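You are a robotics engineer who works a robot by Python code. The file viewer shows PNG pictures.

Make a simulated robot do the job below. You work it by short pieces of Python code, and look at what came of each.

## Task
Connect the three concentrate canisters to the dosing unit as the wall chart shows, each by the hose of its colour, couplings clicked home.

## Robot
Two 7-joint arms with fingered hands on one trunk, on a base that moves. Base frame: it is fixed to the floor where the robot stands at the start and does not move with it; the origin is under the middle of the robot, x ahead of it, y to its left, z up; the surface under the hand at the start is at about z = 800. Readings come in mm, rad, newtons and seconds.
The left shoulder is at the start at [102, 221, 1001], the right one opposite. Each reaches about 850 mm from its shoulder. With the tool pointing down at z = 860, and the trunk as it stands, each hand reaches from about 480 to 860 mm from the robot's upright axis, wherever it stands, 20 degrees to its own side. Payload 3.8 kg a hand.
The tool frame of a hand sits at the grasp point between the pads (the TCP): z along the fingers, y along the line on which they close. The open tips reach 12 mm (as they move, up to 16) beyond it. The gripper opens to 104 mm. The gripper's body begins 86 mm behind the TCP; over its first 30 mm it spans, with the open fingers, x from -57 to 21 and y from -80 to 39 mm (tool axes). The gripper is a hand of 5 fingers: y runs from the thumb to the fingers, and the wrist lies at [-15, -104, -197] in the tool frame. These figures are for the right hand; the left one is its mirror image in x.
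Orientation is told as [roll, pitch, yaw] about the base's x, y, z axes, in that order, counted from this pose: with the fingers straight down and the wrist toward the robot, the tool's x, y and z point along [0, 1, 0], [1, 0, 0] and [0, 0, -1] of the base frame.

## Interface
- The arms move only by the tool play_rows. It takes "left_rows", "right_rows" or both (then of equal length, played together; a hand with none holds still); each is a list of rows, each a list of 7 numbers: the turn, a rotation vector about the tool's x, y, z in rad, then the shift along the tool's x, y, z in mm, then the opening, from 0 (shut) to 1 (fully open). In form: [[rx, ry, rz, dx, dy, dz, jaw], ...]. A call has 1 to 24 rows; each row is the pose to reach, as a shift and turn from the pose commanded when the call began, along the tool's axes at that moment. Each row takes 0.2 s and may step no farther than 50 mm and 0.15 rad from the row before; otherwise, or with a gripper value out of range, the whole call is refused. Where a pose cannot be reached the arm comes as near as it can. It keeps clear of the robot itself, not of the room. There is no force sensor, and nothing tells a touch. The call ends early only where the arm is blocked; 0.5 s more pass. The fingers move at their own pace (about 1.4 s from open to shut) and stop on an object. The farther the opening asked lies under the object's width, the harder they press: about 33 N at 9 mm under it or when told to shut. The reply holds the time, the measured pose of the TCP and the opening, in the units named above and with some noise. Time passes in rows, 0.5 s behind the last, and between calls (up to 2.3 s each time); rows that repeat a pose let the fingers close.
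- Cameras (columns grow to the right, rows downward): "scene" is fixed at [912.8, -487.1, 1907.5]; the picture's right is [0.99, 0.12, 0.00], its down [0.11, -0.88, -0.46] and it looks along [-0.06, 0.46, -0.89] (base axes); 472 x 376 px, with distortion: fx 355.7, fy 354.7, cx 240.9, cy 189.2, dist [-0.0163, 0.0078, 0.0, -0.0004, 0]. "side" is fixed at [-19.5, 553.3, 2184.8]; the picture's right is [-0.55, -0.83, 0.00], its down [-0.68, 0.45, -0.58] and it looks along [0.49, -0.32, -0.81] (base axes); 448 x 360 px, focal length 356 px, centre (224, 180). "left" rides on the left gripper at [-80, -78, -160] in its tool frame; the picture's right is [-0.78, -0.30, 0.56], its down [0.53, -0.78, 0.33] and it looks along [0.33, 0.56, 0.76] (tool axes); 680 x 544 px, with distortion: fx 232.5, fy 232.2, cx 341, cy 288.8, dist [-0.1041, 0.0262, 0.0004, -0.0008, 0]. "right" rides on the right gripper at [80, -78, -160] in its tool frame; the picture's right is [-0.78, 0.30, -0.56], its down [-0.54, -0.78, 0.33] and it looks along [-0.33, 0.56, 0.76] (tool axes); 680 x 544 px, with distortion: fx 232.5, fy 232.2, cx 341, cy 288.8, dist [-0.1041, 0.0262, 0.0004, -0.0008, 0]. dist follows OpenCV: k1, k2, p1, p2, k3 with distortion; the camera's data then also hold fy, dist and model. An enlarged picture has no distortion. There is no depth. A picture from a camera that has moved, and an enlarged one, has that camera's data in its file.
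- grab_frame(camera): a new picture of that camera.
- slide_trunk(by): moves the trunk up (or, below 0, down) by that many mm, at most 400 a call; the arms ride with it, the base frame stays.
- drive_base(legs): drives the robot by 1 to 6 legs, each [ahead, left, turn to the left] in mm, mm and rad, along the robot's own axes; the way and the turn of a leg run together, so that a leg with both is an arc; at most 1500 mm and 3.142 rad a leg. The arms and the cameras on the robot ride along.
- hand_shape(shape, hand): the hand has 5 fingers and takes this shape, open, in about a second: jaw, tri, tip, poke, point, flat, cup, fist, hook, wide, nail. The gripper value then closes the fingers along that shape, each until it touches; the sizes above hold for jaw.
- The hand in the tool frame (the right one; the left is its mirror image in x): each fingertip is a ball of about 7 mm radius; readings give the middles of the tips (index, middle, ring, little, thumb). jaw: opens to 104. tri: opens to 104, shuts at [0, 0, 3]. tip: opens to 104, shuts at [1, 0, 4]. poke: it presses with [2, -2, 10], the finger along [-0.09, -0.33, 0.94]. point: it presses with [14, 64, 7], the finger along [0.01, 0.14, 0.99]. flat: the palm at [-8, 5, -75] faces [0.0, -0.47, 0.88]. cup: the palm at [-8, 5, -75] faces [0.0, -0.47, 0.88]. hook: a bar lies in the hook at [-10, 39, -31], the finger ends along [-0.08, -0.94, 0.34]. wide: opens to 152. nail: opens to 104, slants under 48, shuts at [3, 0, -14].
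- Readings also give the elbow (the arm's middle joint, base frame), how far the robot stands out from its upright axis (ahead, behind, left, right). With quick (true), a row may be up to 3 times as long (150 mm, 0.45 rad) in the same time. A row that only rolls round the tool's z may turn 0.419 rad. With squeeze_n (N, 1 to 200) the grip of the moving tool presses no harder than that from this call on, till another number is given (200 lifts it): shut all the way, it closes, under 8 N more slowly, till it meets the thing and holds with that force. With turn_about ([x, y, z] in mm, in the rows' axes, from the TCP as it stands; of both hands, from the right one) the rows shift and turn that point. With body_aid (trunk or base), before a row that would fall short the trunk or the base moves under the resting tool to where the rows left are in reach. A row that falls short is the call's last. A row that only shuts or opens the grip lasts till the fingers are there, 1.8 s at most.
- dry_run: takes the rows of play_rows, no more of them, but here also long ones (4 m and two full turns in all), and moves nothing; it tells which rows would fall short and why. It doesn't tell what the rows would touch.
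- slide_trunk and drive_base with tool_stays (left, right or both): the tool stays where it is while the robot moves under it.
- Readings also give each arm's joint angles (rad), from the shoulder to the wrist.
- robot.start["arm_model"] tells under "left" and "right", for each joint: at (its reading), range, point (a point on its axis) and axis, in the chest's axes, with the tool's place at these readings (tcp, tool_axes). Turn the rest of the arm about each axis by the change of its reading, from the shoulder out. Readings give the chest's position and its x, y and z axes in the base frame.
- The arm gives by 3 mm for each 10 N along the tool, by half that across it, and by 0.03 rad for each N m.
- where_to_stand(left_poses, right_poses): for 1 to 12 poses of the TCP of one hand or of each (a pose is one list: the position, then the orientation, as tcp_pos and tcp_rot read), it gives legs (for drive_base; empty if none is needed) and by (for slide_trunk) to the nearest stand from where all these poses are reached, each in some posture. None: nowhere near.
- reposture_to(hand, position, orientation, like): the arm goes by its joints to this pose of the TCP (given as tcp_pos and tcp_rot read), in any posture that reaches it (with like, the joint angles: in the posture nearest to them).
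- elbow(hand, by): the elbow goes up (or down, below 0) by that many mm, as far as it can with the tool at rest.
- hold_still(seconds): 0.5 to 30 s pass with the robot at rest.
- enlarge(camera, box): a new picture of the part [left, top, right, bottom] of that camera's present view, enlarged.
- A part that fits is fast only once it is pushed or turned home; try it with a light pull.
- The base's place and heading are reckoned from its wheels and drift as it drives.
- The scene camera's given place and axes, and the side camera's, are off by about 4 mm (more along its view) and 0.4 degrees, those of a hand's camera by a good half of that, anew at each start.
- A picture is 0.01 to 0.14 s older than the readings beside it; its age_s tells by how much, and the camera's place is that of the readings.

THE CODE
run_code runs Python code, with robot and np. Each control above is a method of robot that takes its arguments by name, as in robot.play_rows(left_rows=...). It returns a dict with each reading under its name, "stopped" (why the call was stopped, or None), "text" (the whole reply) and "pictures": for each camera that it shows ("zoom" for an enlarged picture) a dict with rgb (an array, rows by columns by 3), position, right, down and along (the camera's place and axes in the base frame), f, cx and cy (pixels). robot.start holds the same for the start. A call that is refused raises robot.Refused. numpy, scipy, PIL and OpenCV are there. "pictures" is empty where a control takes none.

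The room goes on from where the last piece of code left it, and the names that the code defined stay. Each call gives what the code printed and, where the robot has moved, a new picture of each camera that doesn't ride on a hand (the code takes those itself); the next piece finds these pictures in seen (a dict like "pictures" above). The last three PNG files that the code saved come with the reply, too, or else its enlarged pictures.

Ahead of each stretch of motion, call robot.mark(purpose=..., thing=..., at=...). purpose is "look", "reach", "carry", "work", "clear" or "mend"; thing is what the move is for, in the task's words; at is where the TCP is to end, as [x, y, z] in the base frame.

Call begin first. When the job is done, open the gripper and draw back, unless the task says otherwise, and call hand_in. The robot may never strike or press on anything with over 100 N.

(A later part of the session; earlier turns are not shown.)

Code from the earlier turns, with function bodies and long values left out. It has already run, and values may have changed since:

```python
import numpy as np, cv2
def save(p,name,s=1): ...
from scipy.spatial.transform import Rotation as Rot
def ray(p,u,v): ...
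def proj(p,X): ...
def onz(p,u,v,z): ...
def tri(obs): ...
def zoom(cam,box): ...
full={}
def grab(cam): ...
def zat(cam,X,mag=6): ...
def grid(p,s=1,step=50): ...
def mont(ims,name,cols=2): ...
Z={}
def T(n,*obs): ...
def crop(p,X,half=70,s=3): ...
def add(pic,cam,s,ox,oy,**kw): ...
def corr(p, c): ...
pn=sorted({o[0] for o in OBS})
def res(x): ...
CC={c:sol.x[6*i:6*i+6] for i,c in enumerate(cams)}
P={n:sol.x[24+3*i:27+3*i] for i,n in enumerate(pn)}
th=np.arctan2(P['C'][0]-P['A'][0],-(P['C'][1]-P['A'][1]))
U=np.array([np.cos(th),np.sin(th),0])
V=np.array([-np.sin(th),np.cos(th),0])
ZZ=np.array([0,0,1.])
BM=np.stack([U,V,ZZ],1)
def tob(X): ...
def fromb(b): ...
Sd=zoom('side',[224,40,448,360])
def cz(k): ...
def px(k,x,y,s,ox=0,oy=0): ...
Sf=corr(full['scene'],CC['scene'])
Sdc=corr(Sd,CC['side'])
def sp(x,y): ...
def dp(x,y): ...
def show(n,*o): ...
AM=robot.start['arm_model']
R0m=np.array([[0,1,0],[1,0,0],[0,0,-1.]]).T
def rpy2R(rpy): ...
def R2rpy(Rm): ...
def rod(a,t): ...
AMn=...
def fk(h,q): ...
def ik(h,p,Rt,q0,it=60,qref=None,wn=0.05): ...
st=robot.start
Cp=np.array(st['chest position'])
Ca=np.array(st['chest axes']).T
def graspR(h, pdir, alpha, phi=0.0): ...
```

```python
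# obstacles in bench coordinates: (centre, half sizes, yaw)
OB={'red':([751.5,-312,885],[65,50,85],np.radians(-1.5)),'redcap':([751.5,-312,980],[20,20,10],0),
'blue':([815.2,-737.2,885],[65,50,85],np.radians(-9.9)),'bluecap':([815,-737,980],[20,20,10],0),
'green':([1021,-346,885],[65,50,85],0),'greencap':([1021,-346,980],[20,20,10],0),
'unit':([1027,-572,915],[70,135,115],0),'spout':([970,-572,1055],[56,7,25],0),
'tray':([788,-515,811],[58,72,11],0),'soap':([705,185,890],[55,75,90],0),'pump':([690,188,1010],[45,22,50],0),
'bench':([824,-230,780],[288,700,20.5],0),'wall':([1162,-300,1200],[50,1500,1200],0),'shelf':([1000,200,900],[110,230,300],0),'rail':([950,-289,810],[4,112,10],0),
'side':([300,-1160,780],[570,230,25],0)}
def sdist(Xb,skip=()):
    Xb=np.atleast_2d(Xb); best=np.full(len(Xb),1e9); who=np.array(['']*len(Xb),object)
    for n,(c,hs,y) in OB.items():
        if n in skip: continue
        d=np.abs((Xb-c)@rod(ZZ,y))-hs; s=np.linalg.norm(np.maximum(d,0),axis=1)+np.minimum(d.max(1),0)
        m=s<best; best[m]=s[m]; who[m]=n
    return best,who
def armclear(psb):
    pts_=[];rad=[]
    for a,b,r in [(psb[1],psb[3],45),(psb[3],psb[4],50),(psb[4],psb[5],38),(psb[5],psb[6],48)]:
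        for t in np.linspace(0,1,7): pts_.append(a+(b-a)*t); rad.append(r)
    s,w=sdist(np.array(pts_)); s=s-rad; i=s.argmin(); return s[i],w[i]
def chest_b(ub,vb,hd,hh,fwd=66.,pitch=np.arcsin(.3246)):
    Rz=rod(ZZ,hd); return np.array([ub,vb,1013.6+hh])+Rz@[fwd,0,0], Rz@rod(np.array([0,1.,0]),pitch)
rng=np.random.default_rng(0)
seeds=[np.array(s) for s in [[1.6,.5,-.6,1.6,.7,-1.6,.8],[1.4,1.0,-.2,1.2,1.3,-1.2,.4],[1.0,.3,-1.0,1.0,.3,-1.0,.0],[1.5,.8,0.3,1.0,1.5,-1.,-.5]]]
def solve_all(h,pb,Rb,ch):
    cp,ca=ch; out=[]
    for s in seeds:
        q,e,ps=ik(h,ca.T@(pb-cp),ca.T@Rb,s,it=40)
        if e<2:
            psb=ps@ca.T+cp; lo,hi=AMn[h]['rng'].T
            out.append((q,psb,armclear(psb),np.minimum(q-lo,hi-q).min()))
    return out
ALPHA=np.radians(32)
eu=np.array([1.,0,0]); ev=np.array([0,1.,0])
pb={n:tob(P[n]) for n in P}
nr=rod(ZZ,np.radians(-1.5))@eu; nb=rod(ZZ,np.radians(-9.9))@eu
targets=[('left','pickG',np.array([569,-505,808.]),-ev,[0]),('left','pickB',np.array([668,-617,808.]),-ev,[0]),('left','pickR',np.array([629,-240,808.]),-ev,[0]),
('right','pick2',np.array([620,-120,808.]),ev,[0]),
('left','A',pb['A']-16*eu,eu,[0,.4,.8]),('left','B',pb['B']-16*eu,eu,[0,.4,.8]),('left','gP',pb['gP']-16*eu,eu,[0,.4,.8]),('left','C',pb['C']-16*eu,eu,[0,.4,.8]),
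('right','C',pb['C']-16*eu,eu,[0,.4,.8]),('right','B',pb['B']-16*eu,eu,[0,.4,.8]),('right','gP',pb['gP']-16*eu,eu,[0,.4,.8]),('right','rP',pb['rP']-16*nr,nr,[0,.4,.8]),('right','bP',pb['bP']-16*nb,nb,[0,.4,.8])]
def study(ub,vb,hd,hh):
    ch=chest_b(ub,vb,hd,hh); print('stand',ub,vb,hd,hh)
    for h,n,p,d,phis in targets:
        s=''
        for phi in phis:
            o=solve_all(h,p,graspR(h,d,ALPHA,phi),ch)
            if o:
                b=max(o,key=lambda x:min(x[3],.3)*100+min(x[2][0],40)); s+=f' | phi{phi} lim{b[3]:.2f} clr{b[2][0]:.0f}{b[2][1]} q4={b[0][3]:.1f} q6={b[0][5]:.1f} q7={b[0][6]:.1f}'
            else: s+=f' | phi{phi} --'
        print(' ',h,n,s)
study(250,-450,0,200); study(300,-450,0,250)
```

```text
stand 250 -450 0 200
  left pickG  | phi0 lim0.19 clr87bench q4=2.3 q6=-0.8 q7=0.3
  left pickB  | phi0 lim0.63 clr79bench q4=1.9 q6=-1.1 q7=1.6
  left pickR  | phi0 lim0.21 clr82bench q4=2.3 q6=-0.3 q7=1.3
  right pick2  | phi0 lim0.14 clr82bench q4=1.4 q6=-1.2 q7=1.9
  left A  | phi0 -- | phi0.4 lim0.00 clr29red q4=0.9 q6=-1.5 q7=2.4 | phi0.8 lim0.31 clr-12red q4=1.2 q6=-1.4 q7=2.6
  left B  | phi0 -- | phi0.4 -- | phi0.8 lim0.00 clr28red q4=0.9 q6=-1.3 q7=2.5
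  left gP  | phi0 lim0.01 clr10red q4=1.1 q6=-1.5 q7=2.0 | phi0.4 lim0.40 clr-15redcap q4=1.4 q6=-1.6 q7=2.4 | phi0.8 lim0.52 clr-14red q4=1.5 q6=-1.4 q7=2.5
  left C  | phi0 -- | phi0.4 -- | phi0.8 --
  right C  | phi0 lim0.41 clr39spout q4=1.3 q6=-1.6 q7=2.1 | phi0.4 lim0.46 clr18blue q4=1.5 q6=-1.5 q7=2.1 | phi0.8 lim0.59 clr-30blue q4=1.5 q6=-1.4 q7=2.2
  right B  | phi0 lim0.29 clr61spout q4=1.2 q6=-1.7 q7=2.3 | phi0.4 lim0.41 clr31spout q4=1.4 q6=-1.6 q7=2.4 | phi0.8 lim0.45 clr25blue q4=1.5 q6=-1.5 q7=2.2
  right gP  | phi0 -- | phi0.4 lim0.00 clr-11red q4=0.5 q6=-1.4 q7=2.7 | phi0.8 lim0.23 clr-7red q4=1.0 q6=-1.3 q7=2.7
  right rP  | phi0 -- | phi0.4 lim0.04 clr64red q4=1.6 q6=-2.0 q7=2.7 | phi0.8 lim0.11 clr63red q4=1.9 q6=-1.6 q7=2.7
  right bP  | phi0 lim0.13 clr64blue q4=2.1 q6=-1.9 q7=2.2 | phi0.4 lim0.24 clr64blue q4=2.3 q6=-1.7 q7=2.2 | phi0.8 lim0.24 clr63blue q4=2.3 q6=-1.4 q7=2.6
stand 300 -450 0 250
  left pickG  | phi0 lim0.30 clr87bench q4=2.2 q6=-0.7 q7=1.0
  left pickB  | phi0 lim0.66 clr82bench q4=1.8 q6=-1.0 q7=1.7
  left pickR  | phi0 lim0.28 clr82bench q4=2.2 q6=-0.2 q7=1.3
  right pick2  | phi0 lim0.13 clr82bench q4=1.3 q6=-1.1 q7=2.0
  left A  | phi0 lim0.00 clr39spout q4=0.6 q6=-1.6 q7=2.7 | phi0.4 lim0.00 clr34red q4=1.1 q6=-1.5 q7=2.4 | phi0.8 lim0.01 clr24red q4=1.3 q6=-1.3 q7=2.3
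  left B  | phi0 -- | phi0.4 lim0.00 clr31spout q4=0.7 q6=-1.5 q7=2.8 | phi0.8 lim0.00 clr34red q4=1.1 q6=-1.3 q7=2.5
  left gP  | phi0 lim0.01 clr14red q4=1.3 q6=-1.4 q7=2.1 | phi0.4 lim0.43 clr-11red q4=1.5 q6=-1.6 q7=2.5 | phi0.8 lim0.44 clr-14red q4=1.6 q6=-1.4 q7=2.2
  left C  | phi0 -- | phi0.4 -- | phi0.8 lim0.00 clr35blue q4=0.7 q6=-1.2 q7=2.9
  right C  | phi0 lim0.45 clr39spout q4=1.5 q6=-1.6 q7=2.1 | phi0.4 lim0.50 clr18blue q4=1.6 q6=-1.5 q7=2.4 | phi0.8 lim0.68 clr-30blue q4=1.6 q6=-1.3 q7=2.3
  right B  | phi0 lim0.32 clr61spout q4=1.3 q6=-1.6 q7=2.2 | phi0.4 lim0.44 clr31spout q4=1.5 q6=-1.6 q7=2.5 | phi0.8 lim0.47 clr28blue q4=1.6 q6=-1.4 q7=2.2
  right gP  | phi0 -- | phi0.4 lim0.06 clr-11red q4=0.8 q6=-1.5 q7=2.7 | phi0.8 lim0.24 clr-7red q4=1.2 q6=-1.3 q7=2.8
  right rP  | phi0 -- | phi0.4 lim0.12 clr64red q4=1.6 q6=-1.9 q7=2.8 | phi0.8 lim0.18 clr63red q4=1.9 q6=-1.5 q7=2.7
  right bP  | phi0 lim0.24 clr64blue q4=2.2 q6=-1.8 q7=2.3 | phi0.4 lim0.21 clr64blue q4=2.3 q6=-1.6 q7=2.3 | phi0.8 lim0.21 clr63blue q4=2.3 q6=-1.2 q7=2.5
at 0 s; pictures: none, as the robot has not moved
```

```python
def selfmotion(h,p,Rt,q0,step=0.12,n=25):
    m=AMn[h]; lo,hi=m['rng'].T; out=[]
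    q0,e,ps=ik(h,p,Rt,q0,it=40)
    if e>1: return out
    out.append((q0,ps))
    for sg in (1,-1):
        q=q0.copy(); prev=None
        for k in range(n):
            x,Rm,ps,ax=fk(h,q); J=np.vstack([np.cross(ax,x-ps).T/300,ax.T]); nv=np.linalg.svd(J)[2][-1]
            if prev is None: nv*=sg*np.sign(nv[2] if abs(nv[2])>1e-6 else 1)
            elif nv@prev<0: nv=-nv
            prev=nv; qn=q+step*nv
            if (qn<lo).any() or (qn>hi).any(): break
            q,e,ps=ik(h,p,Rt,qn,it=3)
            if e>1: break
            out.append((q,ps))
    return out
def best(h,pB,RB,ch):
    cp,ca=ch; lo,hi=AMn[h]['rng'].T; b=None
    for s in seeds[:2]:
        sm=selfmotion(h,ca.T@(pB-cp),ca.T@RB,s)
        for q,ps in sm:
            psb=ps@ca.T+cp; c=armclear(psb); mg=np.minimum(q-lo,hi-q); mg[3]=min(mg[3],q[3]-0.5)
            sc=min(mg.min()/0.3,c[0]/25)
            if b is None or sc>b[0]: b=(sc,q,c,psb)
        if sm: break
    return b
def Rstead(h,yaw,tilt=0): return rod(ZZ,yaw)@rod(np.array([0,1.,0]),-tilt)@R0m
targets2=[('left','pickG',np.array([569,-505,808.]),[graspR('left',-ev,ALPHA)]),('left','pickB',np.array([668,-617,808.]),[graspR('left',-ev,ALPHA)]),('left','pickR',np.array([629,-240,808.]),[graspR('left',-ev,ALPHA)]),
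('right','pick2',np.array([620,-80,808.]),[graspR('right',ev,ALPHA)])]
for h,n,d in [('left','A',eu),('left','B',eu),('left','gP',eu),('right','C',eu),('right','rP',nr),('right','bP',nb),('left','bP',nb),('right','B',eu)]:
    targets2.append((h,n,pb[n]-16*d,[graspR(h,d,ALPHA,f) for f in (0,.35,.7)]))
targets2+=[('left','holdR',np.array([785,-313,935.]),[Rstead('left',-np.pi/2)]),('left','holdB',np.array([848,-743,935.]),[Rstead('left',-np.pi/2-.17)]),('right','holdB',np.array([848,-743,935.]),[Rstead('right',np.pi/2-.17)])]
import time; t0=time.time()
for stand in [(280,-480,0,250),(320,-480,0,250),(320,-480,0,320),(300,-540,0,280)]:
    ch=chest_b(*stand); s=''
    for h,n,p,Rs in targets2:
        bs=[best(h,p,Rb,ch) for Rb in Rs]
        s+=f' {h[0]}{n}:'+'/'.join('--' if b is None else f'{b[0]:.1f}' for b in bs)
    print(stand,s,round(time.time()-t0))
```

```text
(280, -480, 0, 250)  lpickG:0.9 lpickB:2.1 lpickR:1.2 rpick2:-- lA:0.5/0.8/0.6 lB:--/0.4/0.7 lgP:0.6/-0.4/-0.5 rC:1.4/1.0/-0.8 rrP:--/0.1/0.4 rbP:1.2/0.9/0.8 lbP:--/--/0.2 rB:1.2/1.3/1.3 lholdR:2.4 lholdB:-- rholdB:2.7 4
(320, -480, 0, 250)  lpickG:0.8 lpickB:1.9 lpickR:1.0 rpick2:-- lA:0.7/0.5/0.6 lB:--/0.6/0.6 lgP:0.4/-0.4/-0.5 rC:1.3/1.0/-0.8 rrP:--/0.1/0.5 rbP:1.1/0.6/0.4 lbP:--/--/0.3 rB:1.0/1.3/1.3 lholdR:1.9 lholdB:0.2 rholdB:2.7 8
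(320, -480, 0, 320)  lpickG:1.6 lpickB:2.5 lpickR:1.8 rpick2:-- lA:0.2/1.0/1.1 lB:--/0.3/0.8 lgP:0.6/-0.4/-0.5 rC:1.6/1.0/-0.8 rrP:--/0.0/0.3 rbP:1.6/1.3/1.1 lbP:--/--/0.2 rB:1.3/1.3/1.3 lholdR:2.3 lholdB:-- rholdB:2.7 11
(300, -540, 0, 280)  lpickG:0.9 lpickB:1.8 lpickR:1.2 rpick2:-- lA:1.1/1.1/1.0 lB:-0.5/0.9/1.1 lgP:0.6/-0.4/-0.5 rC:1.3/1.0/-0.8 rrP:--/--/-- rbP:1.1/1.2/0.9 lbP:--/0.3/0.7 rB:1.0/1.3/1.2 lholdR:2.5 lholdB:0.8 rholdB:2.7 14
at 0 s; pictures: none, as the robot has not moved
```

```python
robot.mark(purpose='reach',thing='blue hose coupling',at=[866,-278,809])
r=robot.slide_trunk(by=290); print(r['text'])
r=robot.hand_shape(shape='tip',hand='left'); print(r['text']); last=r
p=grab('left'); save(p,'a.png',1.5)
X=np.array(r['left_tcp_pos'])+[-20,0,50]
z1=zat('scene',X,4.5); z2=zat('side',X,5)
mont([grid(z1,2),grid(z2,2)],'b.png')
```

```text
time_s: 4.1
left_tcp_pos: [500.0, 365.0, 1352.7]
left_tcp_rot: [0.0, 0.0, 0.0]
left_gripper_width: 103.5
left_shape: jaw
left_fingertips: [[-6.0, 57.6, 3.6], [10.8, 59.4, 4.5], [29.0, 60.4, -0.1], [43.3, 56.8, -19.3], [0.3, -59.3, 1.3]]
left_joint angles: [1.274, 0.885, -0.358, 1.611, 1.005, -1.916, 0.274]
left_elbow: [207.7, 440.9, 1288.8]
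right_tcp_pos: [589.2, -94.7, 1271.2]
right_tcp_rot: [-0.001, 0.002, 0.0]
right_gripper_width: 103.5
right_shape: jaw
right_fingertips: [[5.7, 58.1, 3.4], [-10.9, 59.3, 4.1], [-28.0, 58.9, 0.5], [-42.7, 56.9, -19.5], [0.4, -58.4, 1.6]]
right_joint angles: [1.262, 0.229, -0.6, 1.442, 0.513, -1.833, 0.562]
right_elbow: [295.3, -270.1, 1253.1]
trunk travel left (down, up): [-390.0, 66.0]
robot x, y, heading: [-1.0, -0.2, -0.003]
stands out: [665.0, 316.0, 515.0, 345.0]
chest position: [-25.8, -0.1, 1320.7]
chest axes: [[0.9999, 0.0, -0.0131], [0.0, 1.0, -0.0001], [0.0131, 0.0001, 0.9999]]
time_s: 5.0
left_tcp_pos: [498.8, 364.8, 1353.4]
left_tcp_rot: [0.0, 0.0, 0.0]
left_gripper_width: 103.3
left_shape: tip
left_fingertips: [[-1.2, 57.4, 3.1], [9.2, -4.3, -42.1], [24.7, -7.6, -50.3], [37.2, -9.0, -55.7], [0.3, -59.3, 1.3]]
left_joint angles: [1.276, 0.885, -0.36, 1.611, 1.007, -1.918, 0.272]
left_elbow: [208.3, 440.8, 1288.5]
right_tcp_pos: [587.8, -94.5, 1273.3]
right_tcp_rot: [-0.001, 0.0, 0.0]
right_gripper_width: 103.5
right_shape: jaw
right_fingertips: [[5.7, 58.1, 3.4], [-10.9, 59.3, 4.1], [-28.0, 58.9, 0.5], [-42.7, 56.9, -19.5], [0.4, -58.4, 1.6]]
right_joint angles: [1.265, 0.229, -0.6, 1.442, 0.515, -1.833, 0.562]
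right_elbow: [295.3, -270.1, 1253.1]
trunk travel left (down, up): [-390.0, 66.0]
robot x, y, heading: [-1.0, -0.2, -0.003]
stands out: [664.0, 316.0, 515.0, 345.0]
chest position: [-26.2, -0.2, 1320.5]
chest axes: [[0.9999, 0.0, -0.0128], [0.0, 1.0, -0.0001], [0.0128, 0.0001, 0.9999]]
at 5 s; pictures: scene, side, a.png, b.png
```

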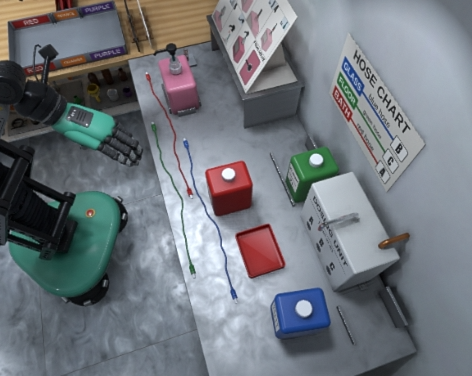

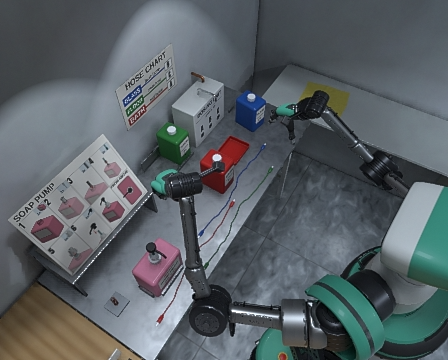

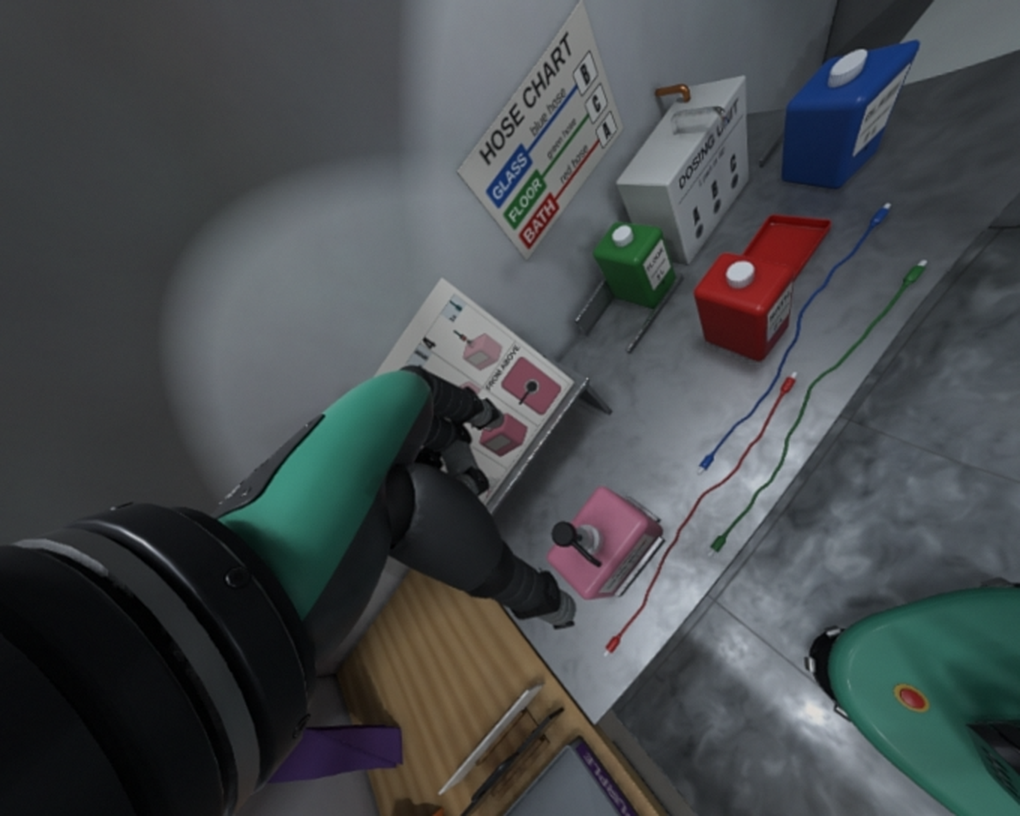

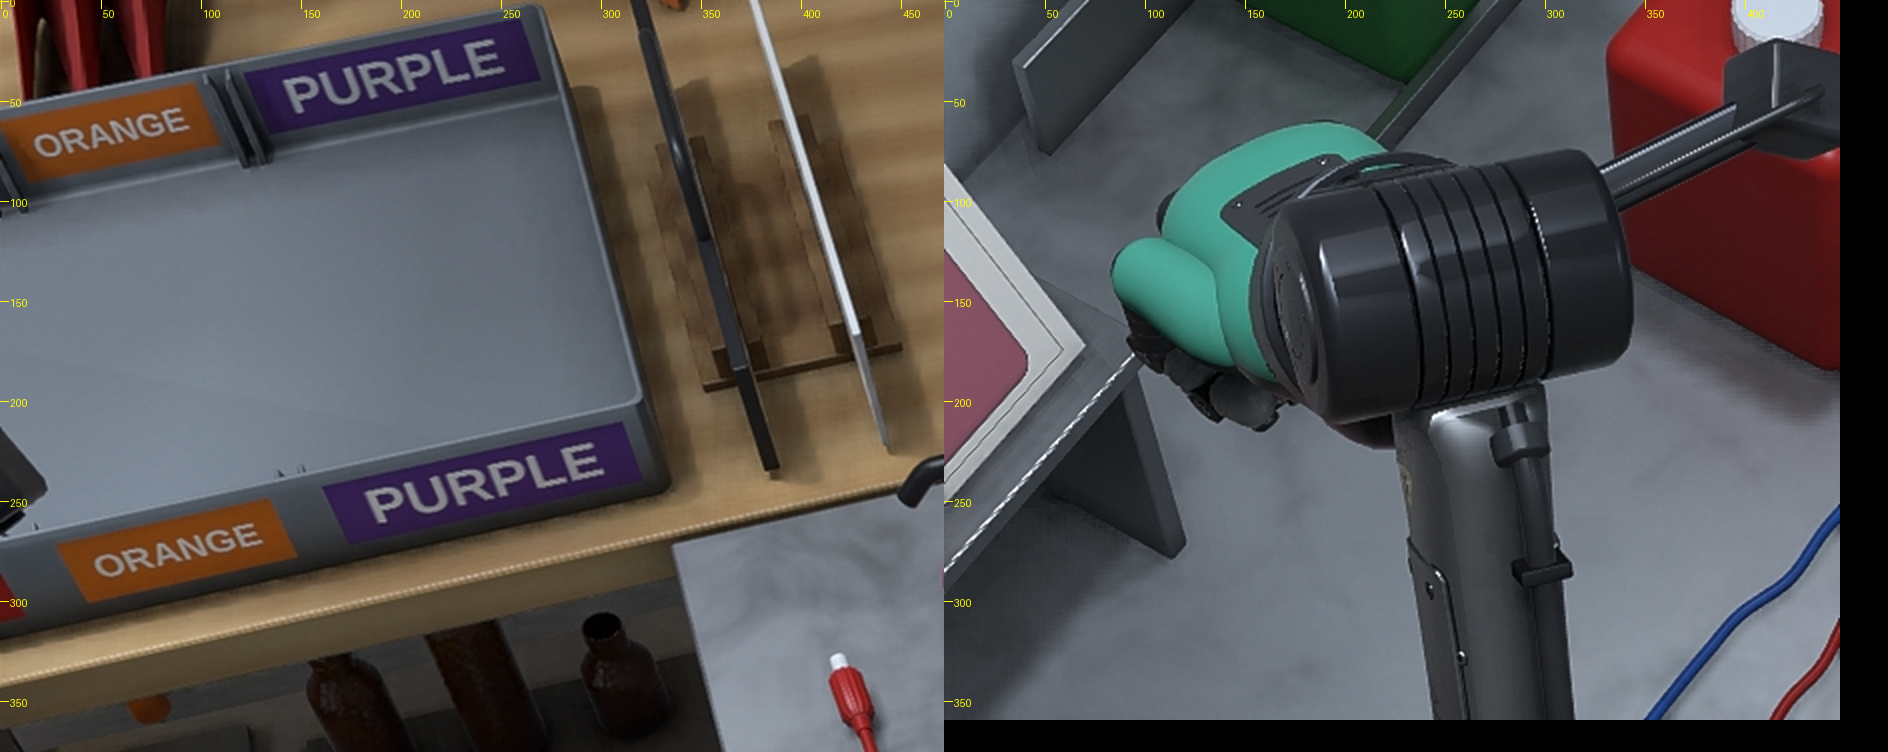

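```python
def chest_b(ub,vb,hd,hh=307,fwd=-25.,pitch=0.013):
    Rz=rod(ZZ,hd); return np.array([ub,vb,1013.6+hh])+Rz@[fwd,0,0], Rz@rod(np.array([0,1.,0]),pitch)
def armclear(psb):
    pts_=[];rad=[]
    for a,b,r in [(psb[1],psb[3],45),(psb[3],psb[4],50),(psb[4],psb[5],32),(psb[5],psb[6],40)]:
        for t in np.linspace(0,1,7): pts_.append(a+(b-a)*t); rad.append(r)
    s,w=sdist(np.array(pts_)); s=s-rad; i=s.argmin(); return s[i],w[i]
seeds=[np.array(s) for s in [[1.0,.5,-.6,1.4,.7,-1.4,1.8],[0.8,.8,-.6,1.2,1.0,-1.0,1.4],[1.0,.3,-1.0,1.0,.3,-1.0,.0]]]
targets2[3]=('right','pick2',np.array([630,-110,808.]),[graspR('right',ev,ALPHA)])
targets2+=[('left','C',pb['C']-16*eu,[graspR('left',eu,ALPHA,f) for f in (0,.35,.7)]),('right','gP',pb['gP']-16*eu,[graspR('right',eu,ALPHA,f) for f in (.35,.7,1.0)]),('left','rP',pb['rP']-16*nr,[graspR('left',nr,ALPHA,f) for f in (0,.35,.7)])]
for stand in [(370,-560,-.43),(370,-580,-.2),(400,-600,-.2),(400,-420,0),(400,-350,0),(400,-420,.2),(430,-400,.1)]:
    ch=chest_b(*stand); s=''
    for h,n,p,Rs in targets2:
        bs=[best(h,p,Rb,ch) for Rb in Rs]
        s+=f' {h[0]}{n}:'+'/'.join('--' if b is None else f'{b[0]:.1f}' for b in bs)
    print(stand,s)
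Zb=zoom('scene',[0,170,160,320]); grid(Zb,2.5).save('a.png')
Zd=zoom('side',[230,130,400,300]); grid(Zd,2.5).save('b.png')
grid(grab('right'),1.5).save('c.png')
```

```text
(370, -560, -0.43)  lpickG:1.3 lpickB:1.7 lpickR:-- rpick2:-- lA:1.4/1.6/1.5 lB:-0.2/1.5/1.6 lgP:0.9/-0.1/-0.2 rC:--/--/-0.5 rrP:--/--/-- rbP:1.2/1.7/2.0 lbP:0.4/0.8/0.9 rB:--/--/-- lholdR:2.0 lholdB:2.0 rholdB:1.1 lC:-1.6/-0.5/1.2 rgP:--/--/-- lrP:0.9/0.5/0.5
(370, -580, -0.2)  lpickG:1.3 lpickB:1.9 lpickR:2.5 rpick2:-- lA:1.4/1.7/1.6 lB:-0.2/1.3/1.5 lgP:0.9/-0.1/-0.2 rC:--/1.0/-0.5 rrP:--/--/-- rbP:1.1/1.6/1.8 lbP:0.4/0.8/1.0 rB:--/--/0.9 lholdR:2.6 lholdB:1.9 rholdB:2.4 lC:--/-0.5/1.2 rgP:--/--/-- lrP:1.1/0.7/0.8
(400, -600, -0.2)  lpickG:1.3 lpickB:1.7 lpickR:2.6 rpick2:-- lA:1.4/1.8/1.6 lB:-0.2/1.4/1.6 lgP:0.9/-0.1/-0.2 rC:0.0/1.0/-0.5 rrP:--/--/-- rbP:1.1/1.5/1.7 lbP:0.4/0.9/1.0 rB:--/0.2/0.9 lholdR:2.3 lholdB:2.0 rholdB:3.0 lC:-1.6/-0.5/1.2 rgP:--/--/-- lrP:0.9/0.6/0.8
(400, -420, 0)  lpickG:2.0 lpickB:1.9 lpickR:1.6 rpick2:0.5 lA:--/0.4/0.9 lB:--/--/0.2 lgP:0.8/-0.1/-0.2 rC:1.9/1.3/-0.5 rrP:0.1/0.5/0.7 rbP:1.7/1.3/1.3 lbP:--/--/-- rB:1.6/1.6/1.6 lholdR:2.3 lholdB:-- rholdB:3.0 lC:--/--/-- rgP:-0.2/-0.1/0.7 lrP:1.5/1.2/0.9
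(400, -350, 0)  lpickG:2.4 lpickB:1.0 lpickR:1.5 rpick2:1.4 lA:--/--/0.3 lB:--/--/-- lgP:0.5/-0.1/-0.2 rC:1.9/1.3/-0.5 rrP:0.5/1.0/1.2 rbP:1.7/1.4/1.6 lbP:--/--/-- rB:1.9/1.6/1.6 lholdR:2.4 lholdB:-- rholdB:2.3 lC:--/--/-- rgP:-0.2/-0.1/0.7 lrP:1.1/1.5/1.2
(400, -420, 0.2)  lpickG:2.1 lpickB:1.5 lpickR:1.8 rpick2:0.9 lA:--/--/0.4 lB:--/--/-- lgP:0.6/-0.1/-0.2 rC:1.9/1.3/-0.5 rrP:0.1/0.5/0.6 rbP:1.4/1.0/1.0 lbP:--/--/-- rB:1.6/1.6/1.6 lholdR:2.9 lholdB:-- rholdB:3.0 lC:--/--/-- rgP:-0.2/-0.1/0.7 lrP:1.5/1.5/1.2
(430, -400, 0.1)  lpickG:2.1 lpickB:1.5 lpickR:1.5 rpick2:0.9 lA:--/0.0/0.6 lB:--/--/-- lgP:0.8/-0.1/-0.2 rC:1.9/1.3/-0.5 rrP:0.2/0.6/0.7 rbP:1.3/1.0/1.0 lbP:--/--/-- rB:1.6/1.6/1.6 lholdR:2.2 lholdB:-- rholdB:3.0 lC:--/--/-- rgP:-0.2/-0.1/0.7 lrP:1.5/1.3/0.9
at 5 s; pictures: a.png, b.png, c.png
```

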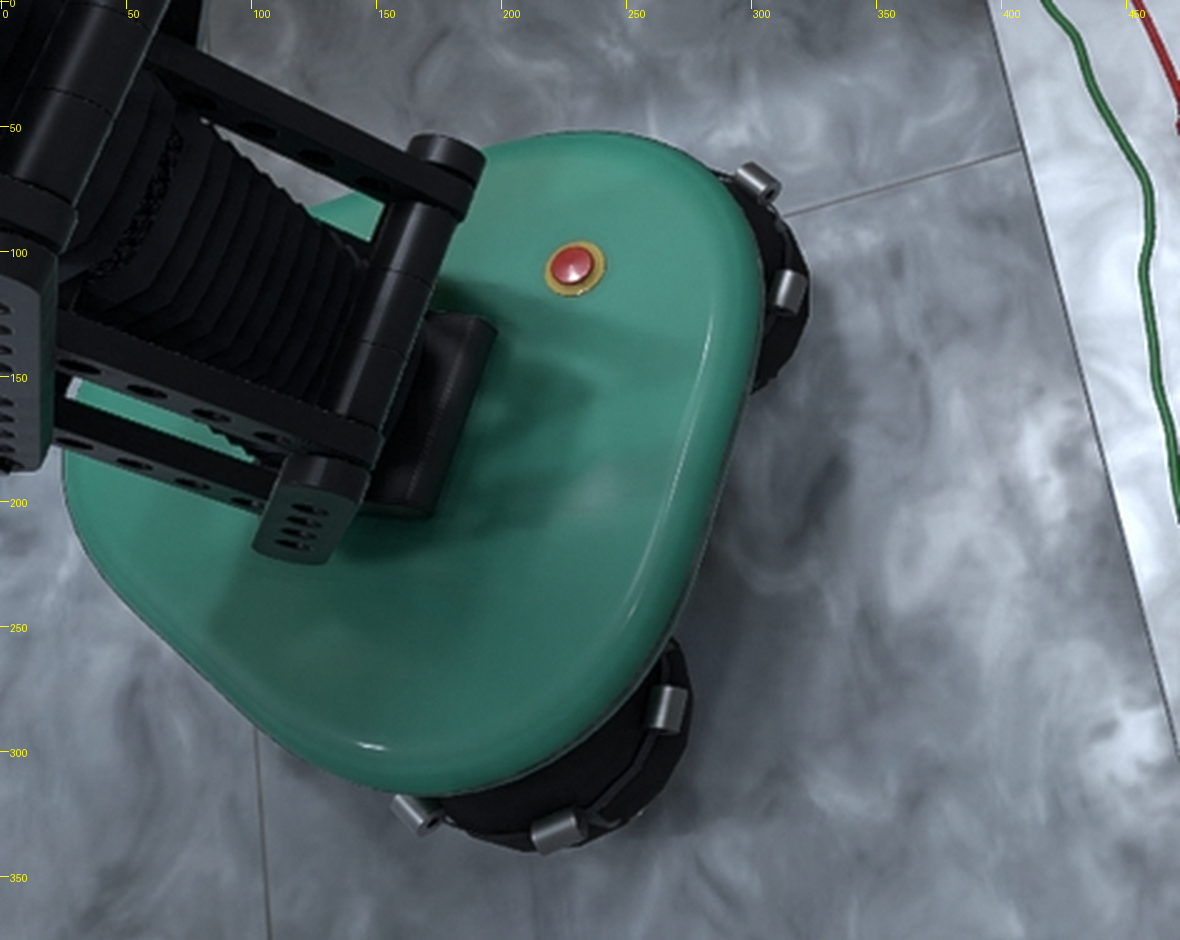

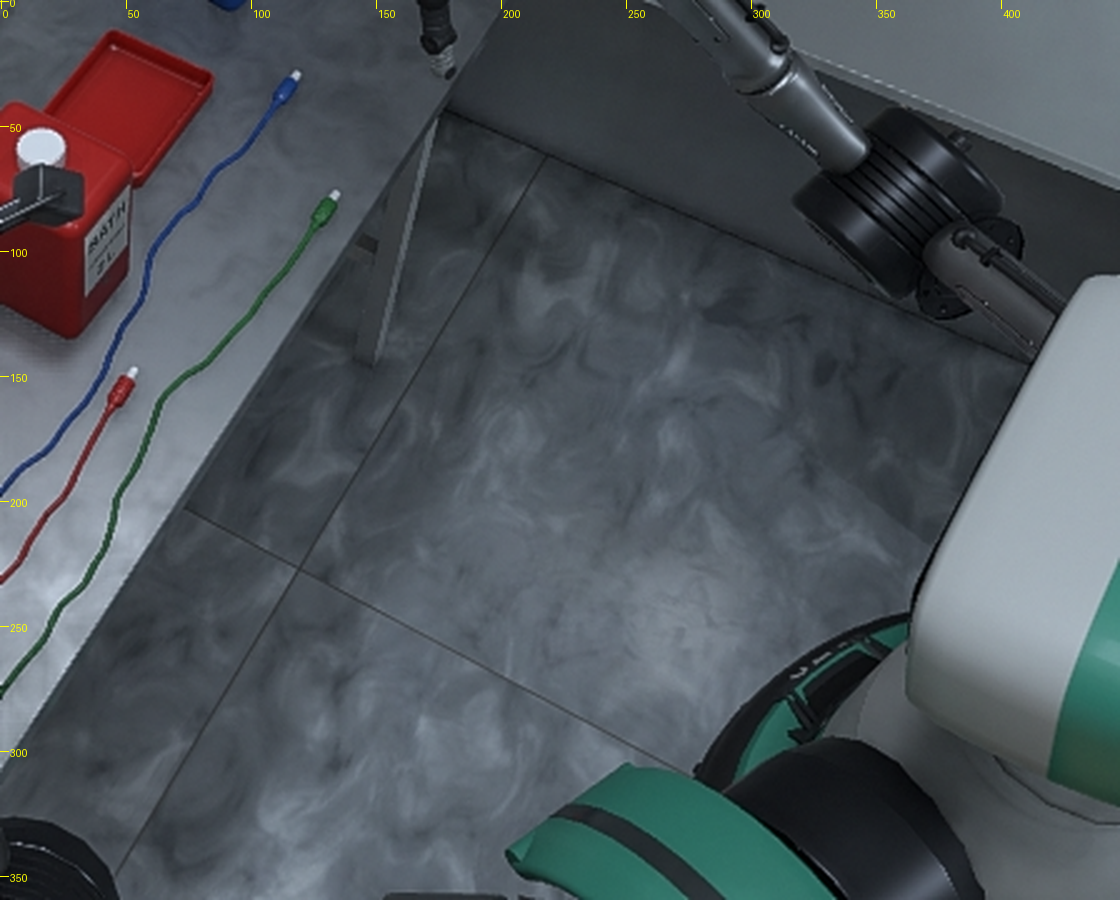

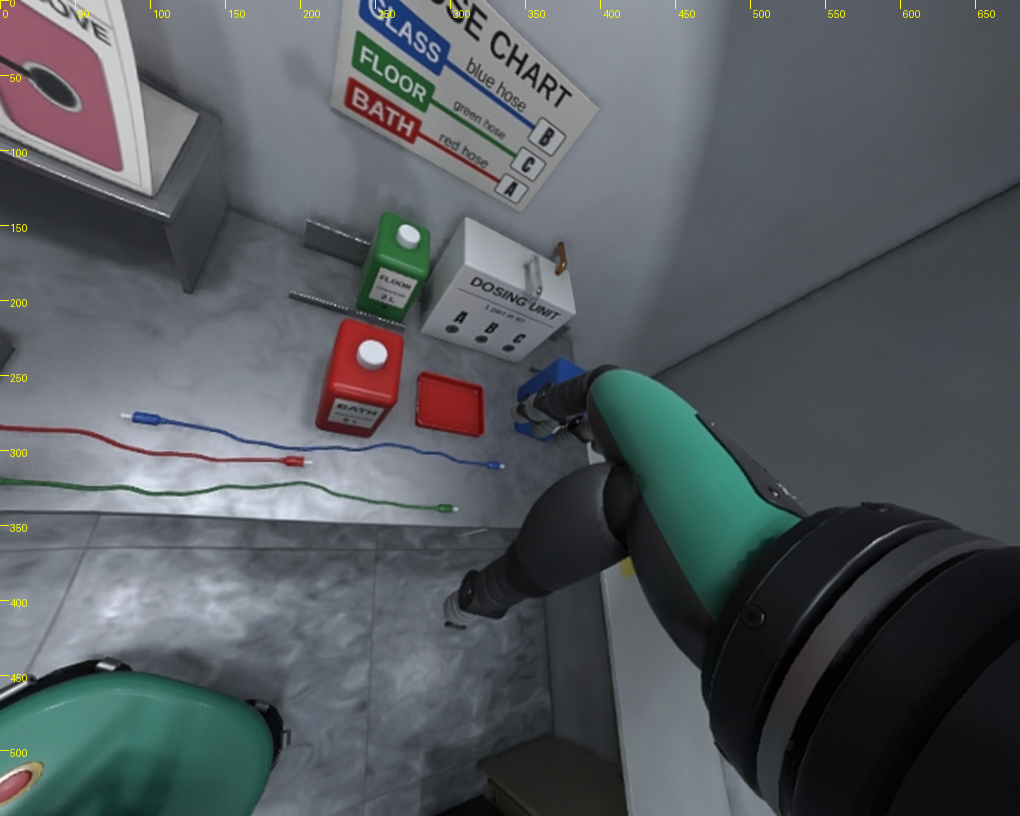

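```python
def leg_to(r,xy,hd):
    x,y,h0=r['robot x, y, heading']; D=rod(ZZ,-h0)@np.r_[np.array(xy[:2])-[x,y],0]; t=hd-h0
    s=np.sinc(t/2/np.pi); a=rod(ZZ,-t/2)@D/s
    return [float(a[0]),float(a[1]),float(t)]
# keep the two high hand-camera views for calibration before the base moves
CAL=[]
for cam in ['left','right']:
    grab(cam)
    for n in ['B','rP','gP','bP']:
        z=zat(cam,P[n]+[0,0,40]); CAL.append((cam,n,z))
leg=leg_to(last,fromb([375,-560,0]),th-0.28); print(leg)
robot.mark(purpose='reach',thing='blue hose coupling',at=[866,-278,809])
last=robot.drive_base(legs=[leg]); print(last['text'])
mont([grid(grab('left'),1.4),grid(grab('right'),1.4)],'a.png')
```

```text
[549.4564715650149, -392.79254645959406, 0.1581484522322798]
time_s: 14.0
left_tcp_pos: [969.6, 94.7, 1354.1]
left_tcp_rot: [-0.001, 0.001, 0.133]
left_gripper_width: 103.8
left_shape: tip
left_fingertips: [[1.0, 58.3, 2.0], [8.4, -3.6, -47.1], [25.5, -7.1, -54.6], [35.0, -8.3, -62.3], [0.7, -60.1, 1.4]]
left_joint angles: [1.279, 0.885, -0.36, 1.609, 1.007, -1.92, 0.272]
left_elbow: [666.6, 132.1, 1287.7]
right_tcp_pos: [1119.8, -350.4, 1273.4]
right_tcp_rot: [-0.002, 0.002, 0.133]
right_gripper_width: 103.5
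right_shape: jaw
right_fingertips: [[5.7, 58.1, 3.4], [-10.9, 59.3, 4.1], [-28.0, 58.9, 0.5], [-42.7, 56.9, -19.5], [0.4, -58.4, 1.6]]
right_joint angles: [1.267, 0.227, -0.6, 1.438, 0.515, -1.833, 0.562]
right_elbow: [851.4, -563.3, 1254.1]
trunk travel left (down, up): [-391.0, 66.0]
robot x, y, heading: [524.6, -333.2, 0.132]
stands out: [665.0, 333.0, 515.0, 345.0]
chest position: [497.9, -336.9, 1321.3]
chest axes: [[0.9912, 0.132, -0.0129], [-0.132, 0.9912, -0.0001], [0.0128, 0.0018, 0.9999]]
stopped in leg 1: the robot was blocked (the scanner: something stands in the base's way); the commanded pose is now the measured one
at 14 s; pictures: scene, side, a.png
```

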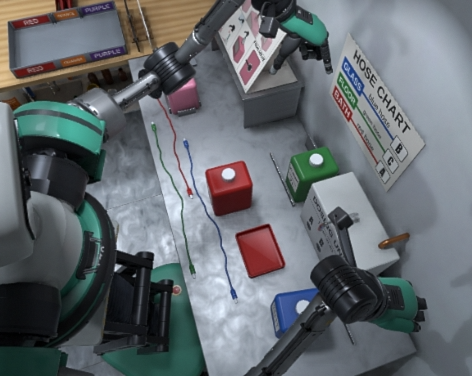

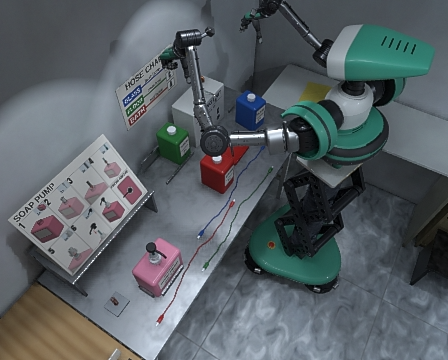

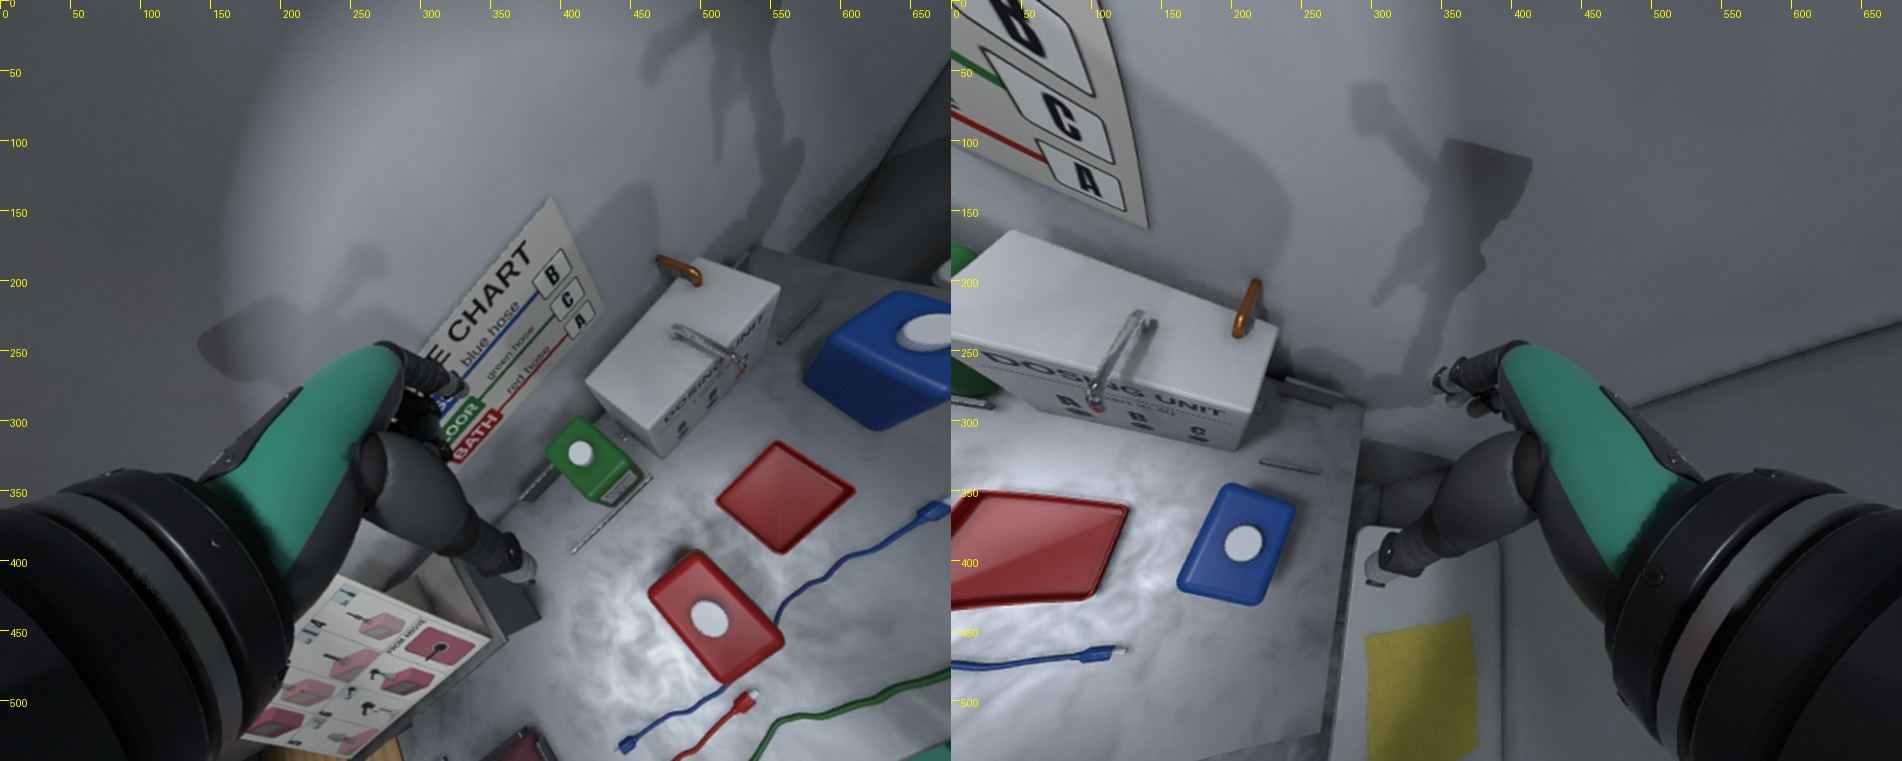

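```python
print(tob([524.6,-333.2,0]),0.132-th)
Zb=zoom('scene',[90,235,260,376]); grid(Zb,2.5).save('a.png')
Zd=zoom('side',[230,150,380,300]); grid(Zd,2.5).save('b.png')
for stand in [(335,-523,-.303),(350,-350,0),(350,-400,0)]:
  for hh,fw,pi in [(307,-25,.013),(200,0,.1)]:
    ch=chest_b(*stand,hh,fw,pi); s=''
    for h,n,p,Rs in targets2:
        bs=[best(h,p,Rb,ch) for Rb in Rs]
        s+=f' {h[0]}{n}:'+'/'.join('--' if b is None else f'{b[0]:.1f}' for b in bs)
    print(stand,hh,s)
```

```text
[ 335.25 -523.29    0.  ] -0.3031484522322798
(335, -523, -0.303) 307  lpickG:1.4 lpickB:2.3 lpickR:-- rpick2:-- lA:1.2/1.5/1.5 lB:--/1.1/1.4 lgP:0.9/-0.1/-0.2 rC:--/--/-0.5 rrP:--/--/-- rbP:1.4/1.8/2.1 lbP:--/0.4/0.7 rB:--/--/-- lholdR:2.5 lholdB:0.8 rholdB:0.7 lC:--/-0.9/0.9 rgP:--/--/-- lrP:1.3/0.8/0.8
(335, -523, -0.303) 200  lpickG:0.0 lpickB:0.9 lpickR:0.7 rpick2:-- lA:0.9/1.1/1.0 lB:-0.2/0.9/1.2 lgP:0.9/-0.1/-0.2 rC:0.7/1.3/-0.5 rrP:--/--/-- rbP:0.9/1.0/1.3 lbP:--/0.3/0.8 rB:--/0.7/1.2 lholdR:1.7 lholdB:2.0 rholdB:2.2 lC:-1.6/-0.5/1.1 rgP:--/--/-- lrP:--/--/--
(350, -350, 0) 307  lpickG:2.4 lpickB:0.9 lpickR:1.7 rpick2:1.3 lA:--/--/-- lB:--/--/-- lgP:--/-0.1/-0.2 rC:1.9/1.3/-0.5 rrP:0.5/1.0/1.2 rbP:2.1/1.9/2.0 lbP:--/--/-- rB:1.9/1.6/1.6 lholdR:3.0 lholdB:-- rholdB:1.3 lC:--/--/-- rgP:-0.2/-0.1/0.7 lrP:1.0/1.6/1.5
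(350, -350, 0) 200  lpickG:1.4 lpickB:1.2 lpickR:0.3 rpick2:1.5 lA:--/--/0.2 lB:--/--/-- lgP:0.5/-0.1/-0.2 rC:1.7/1.3/-0.5 rrP:0.2/0.6/1.1 rbP:0.9/0.7/0.9 lbP:--/--/-- rB:1.4/1.5/1.6 lholdR:2.3 lholdB:-- rholdB:2.3 lC:--/--/-- rgP:-0.2/-0.1/0.7 lrP:0.7/0.9/0.4
(350, -400, 0) 307  lpickG:2.2 lpickB:1.5 lpickR:1.8 rpick2:0.7 lA:--/--/0.1 lB:--/--/-- lgP:-0.1/-0.1/-0.2 rC:1.9/1.3/-0.5 rrP:0.2/0.6/0.9 rbP:1.9/1.8/1.8 lbP:--/--/-- rB:1.6/1.6/1.6 lholdR:3.0 lholdB:-- rholdB:1.9 lC:--/--/-- rgP:--/-0.1/0.7 lrP:1.3/1.6/1.3
(350, -400, 0) 200  lpickG:1.0 lpickB:1.8 lpickR:0.4 rpick2:0.9 lA:--/0.5/0.0 lB:--/--/0.3 lgP:0.5/-0.1/-0.2 rC:1.5/1.3/-0.5 rrP:--/0.3/0.9 rbP:0.8/0.6/0.6 lbP:--/--/-- rB:1.3/1.4/1.6 lholdR:2.2 lholdB:-- rholdB:2.5 lC:--/--/-- rgP:-0.2/-0.1/0.7 lrP:1.0/0.5/0.1
at 14 s; pictures: a.png, b.png
```

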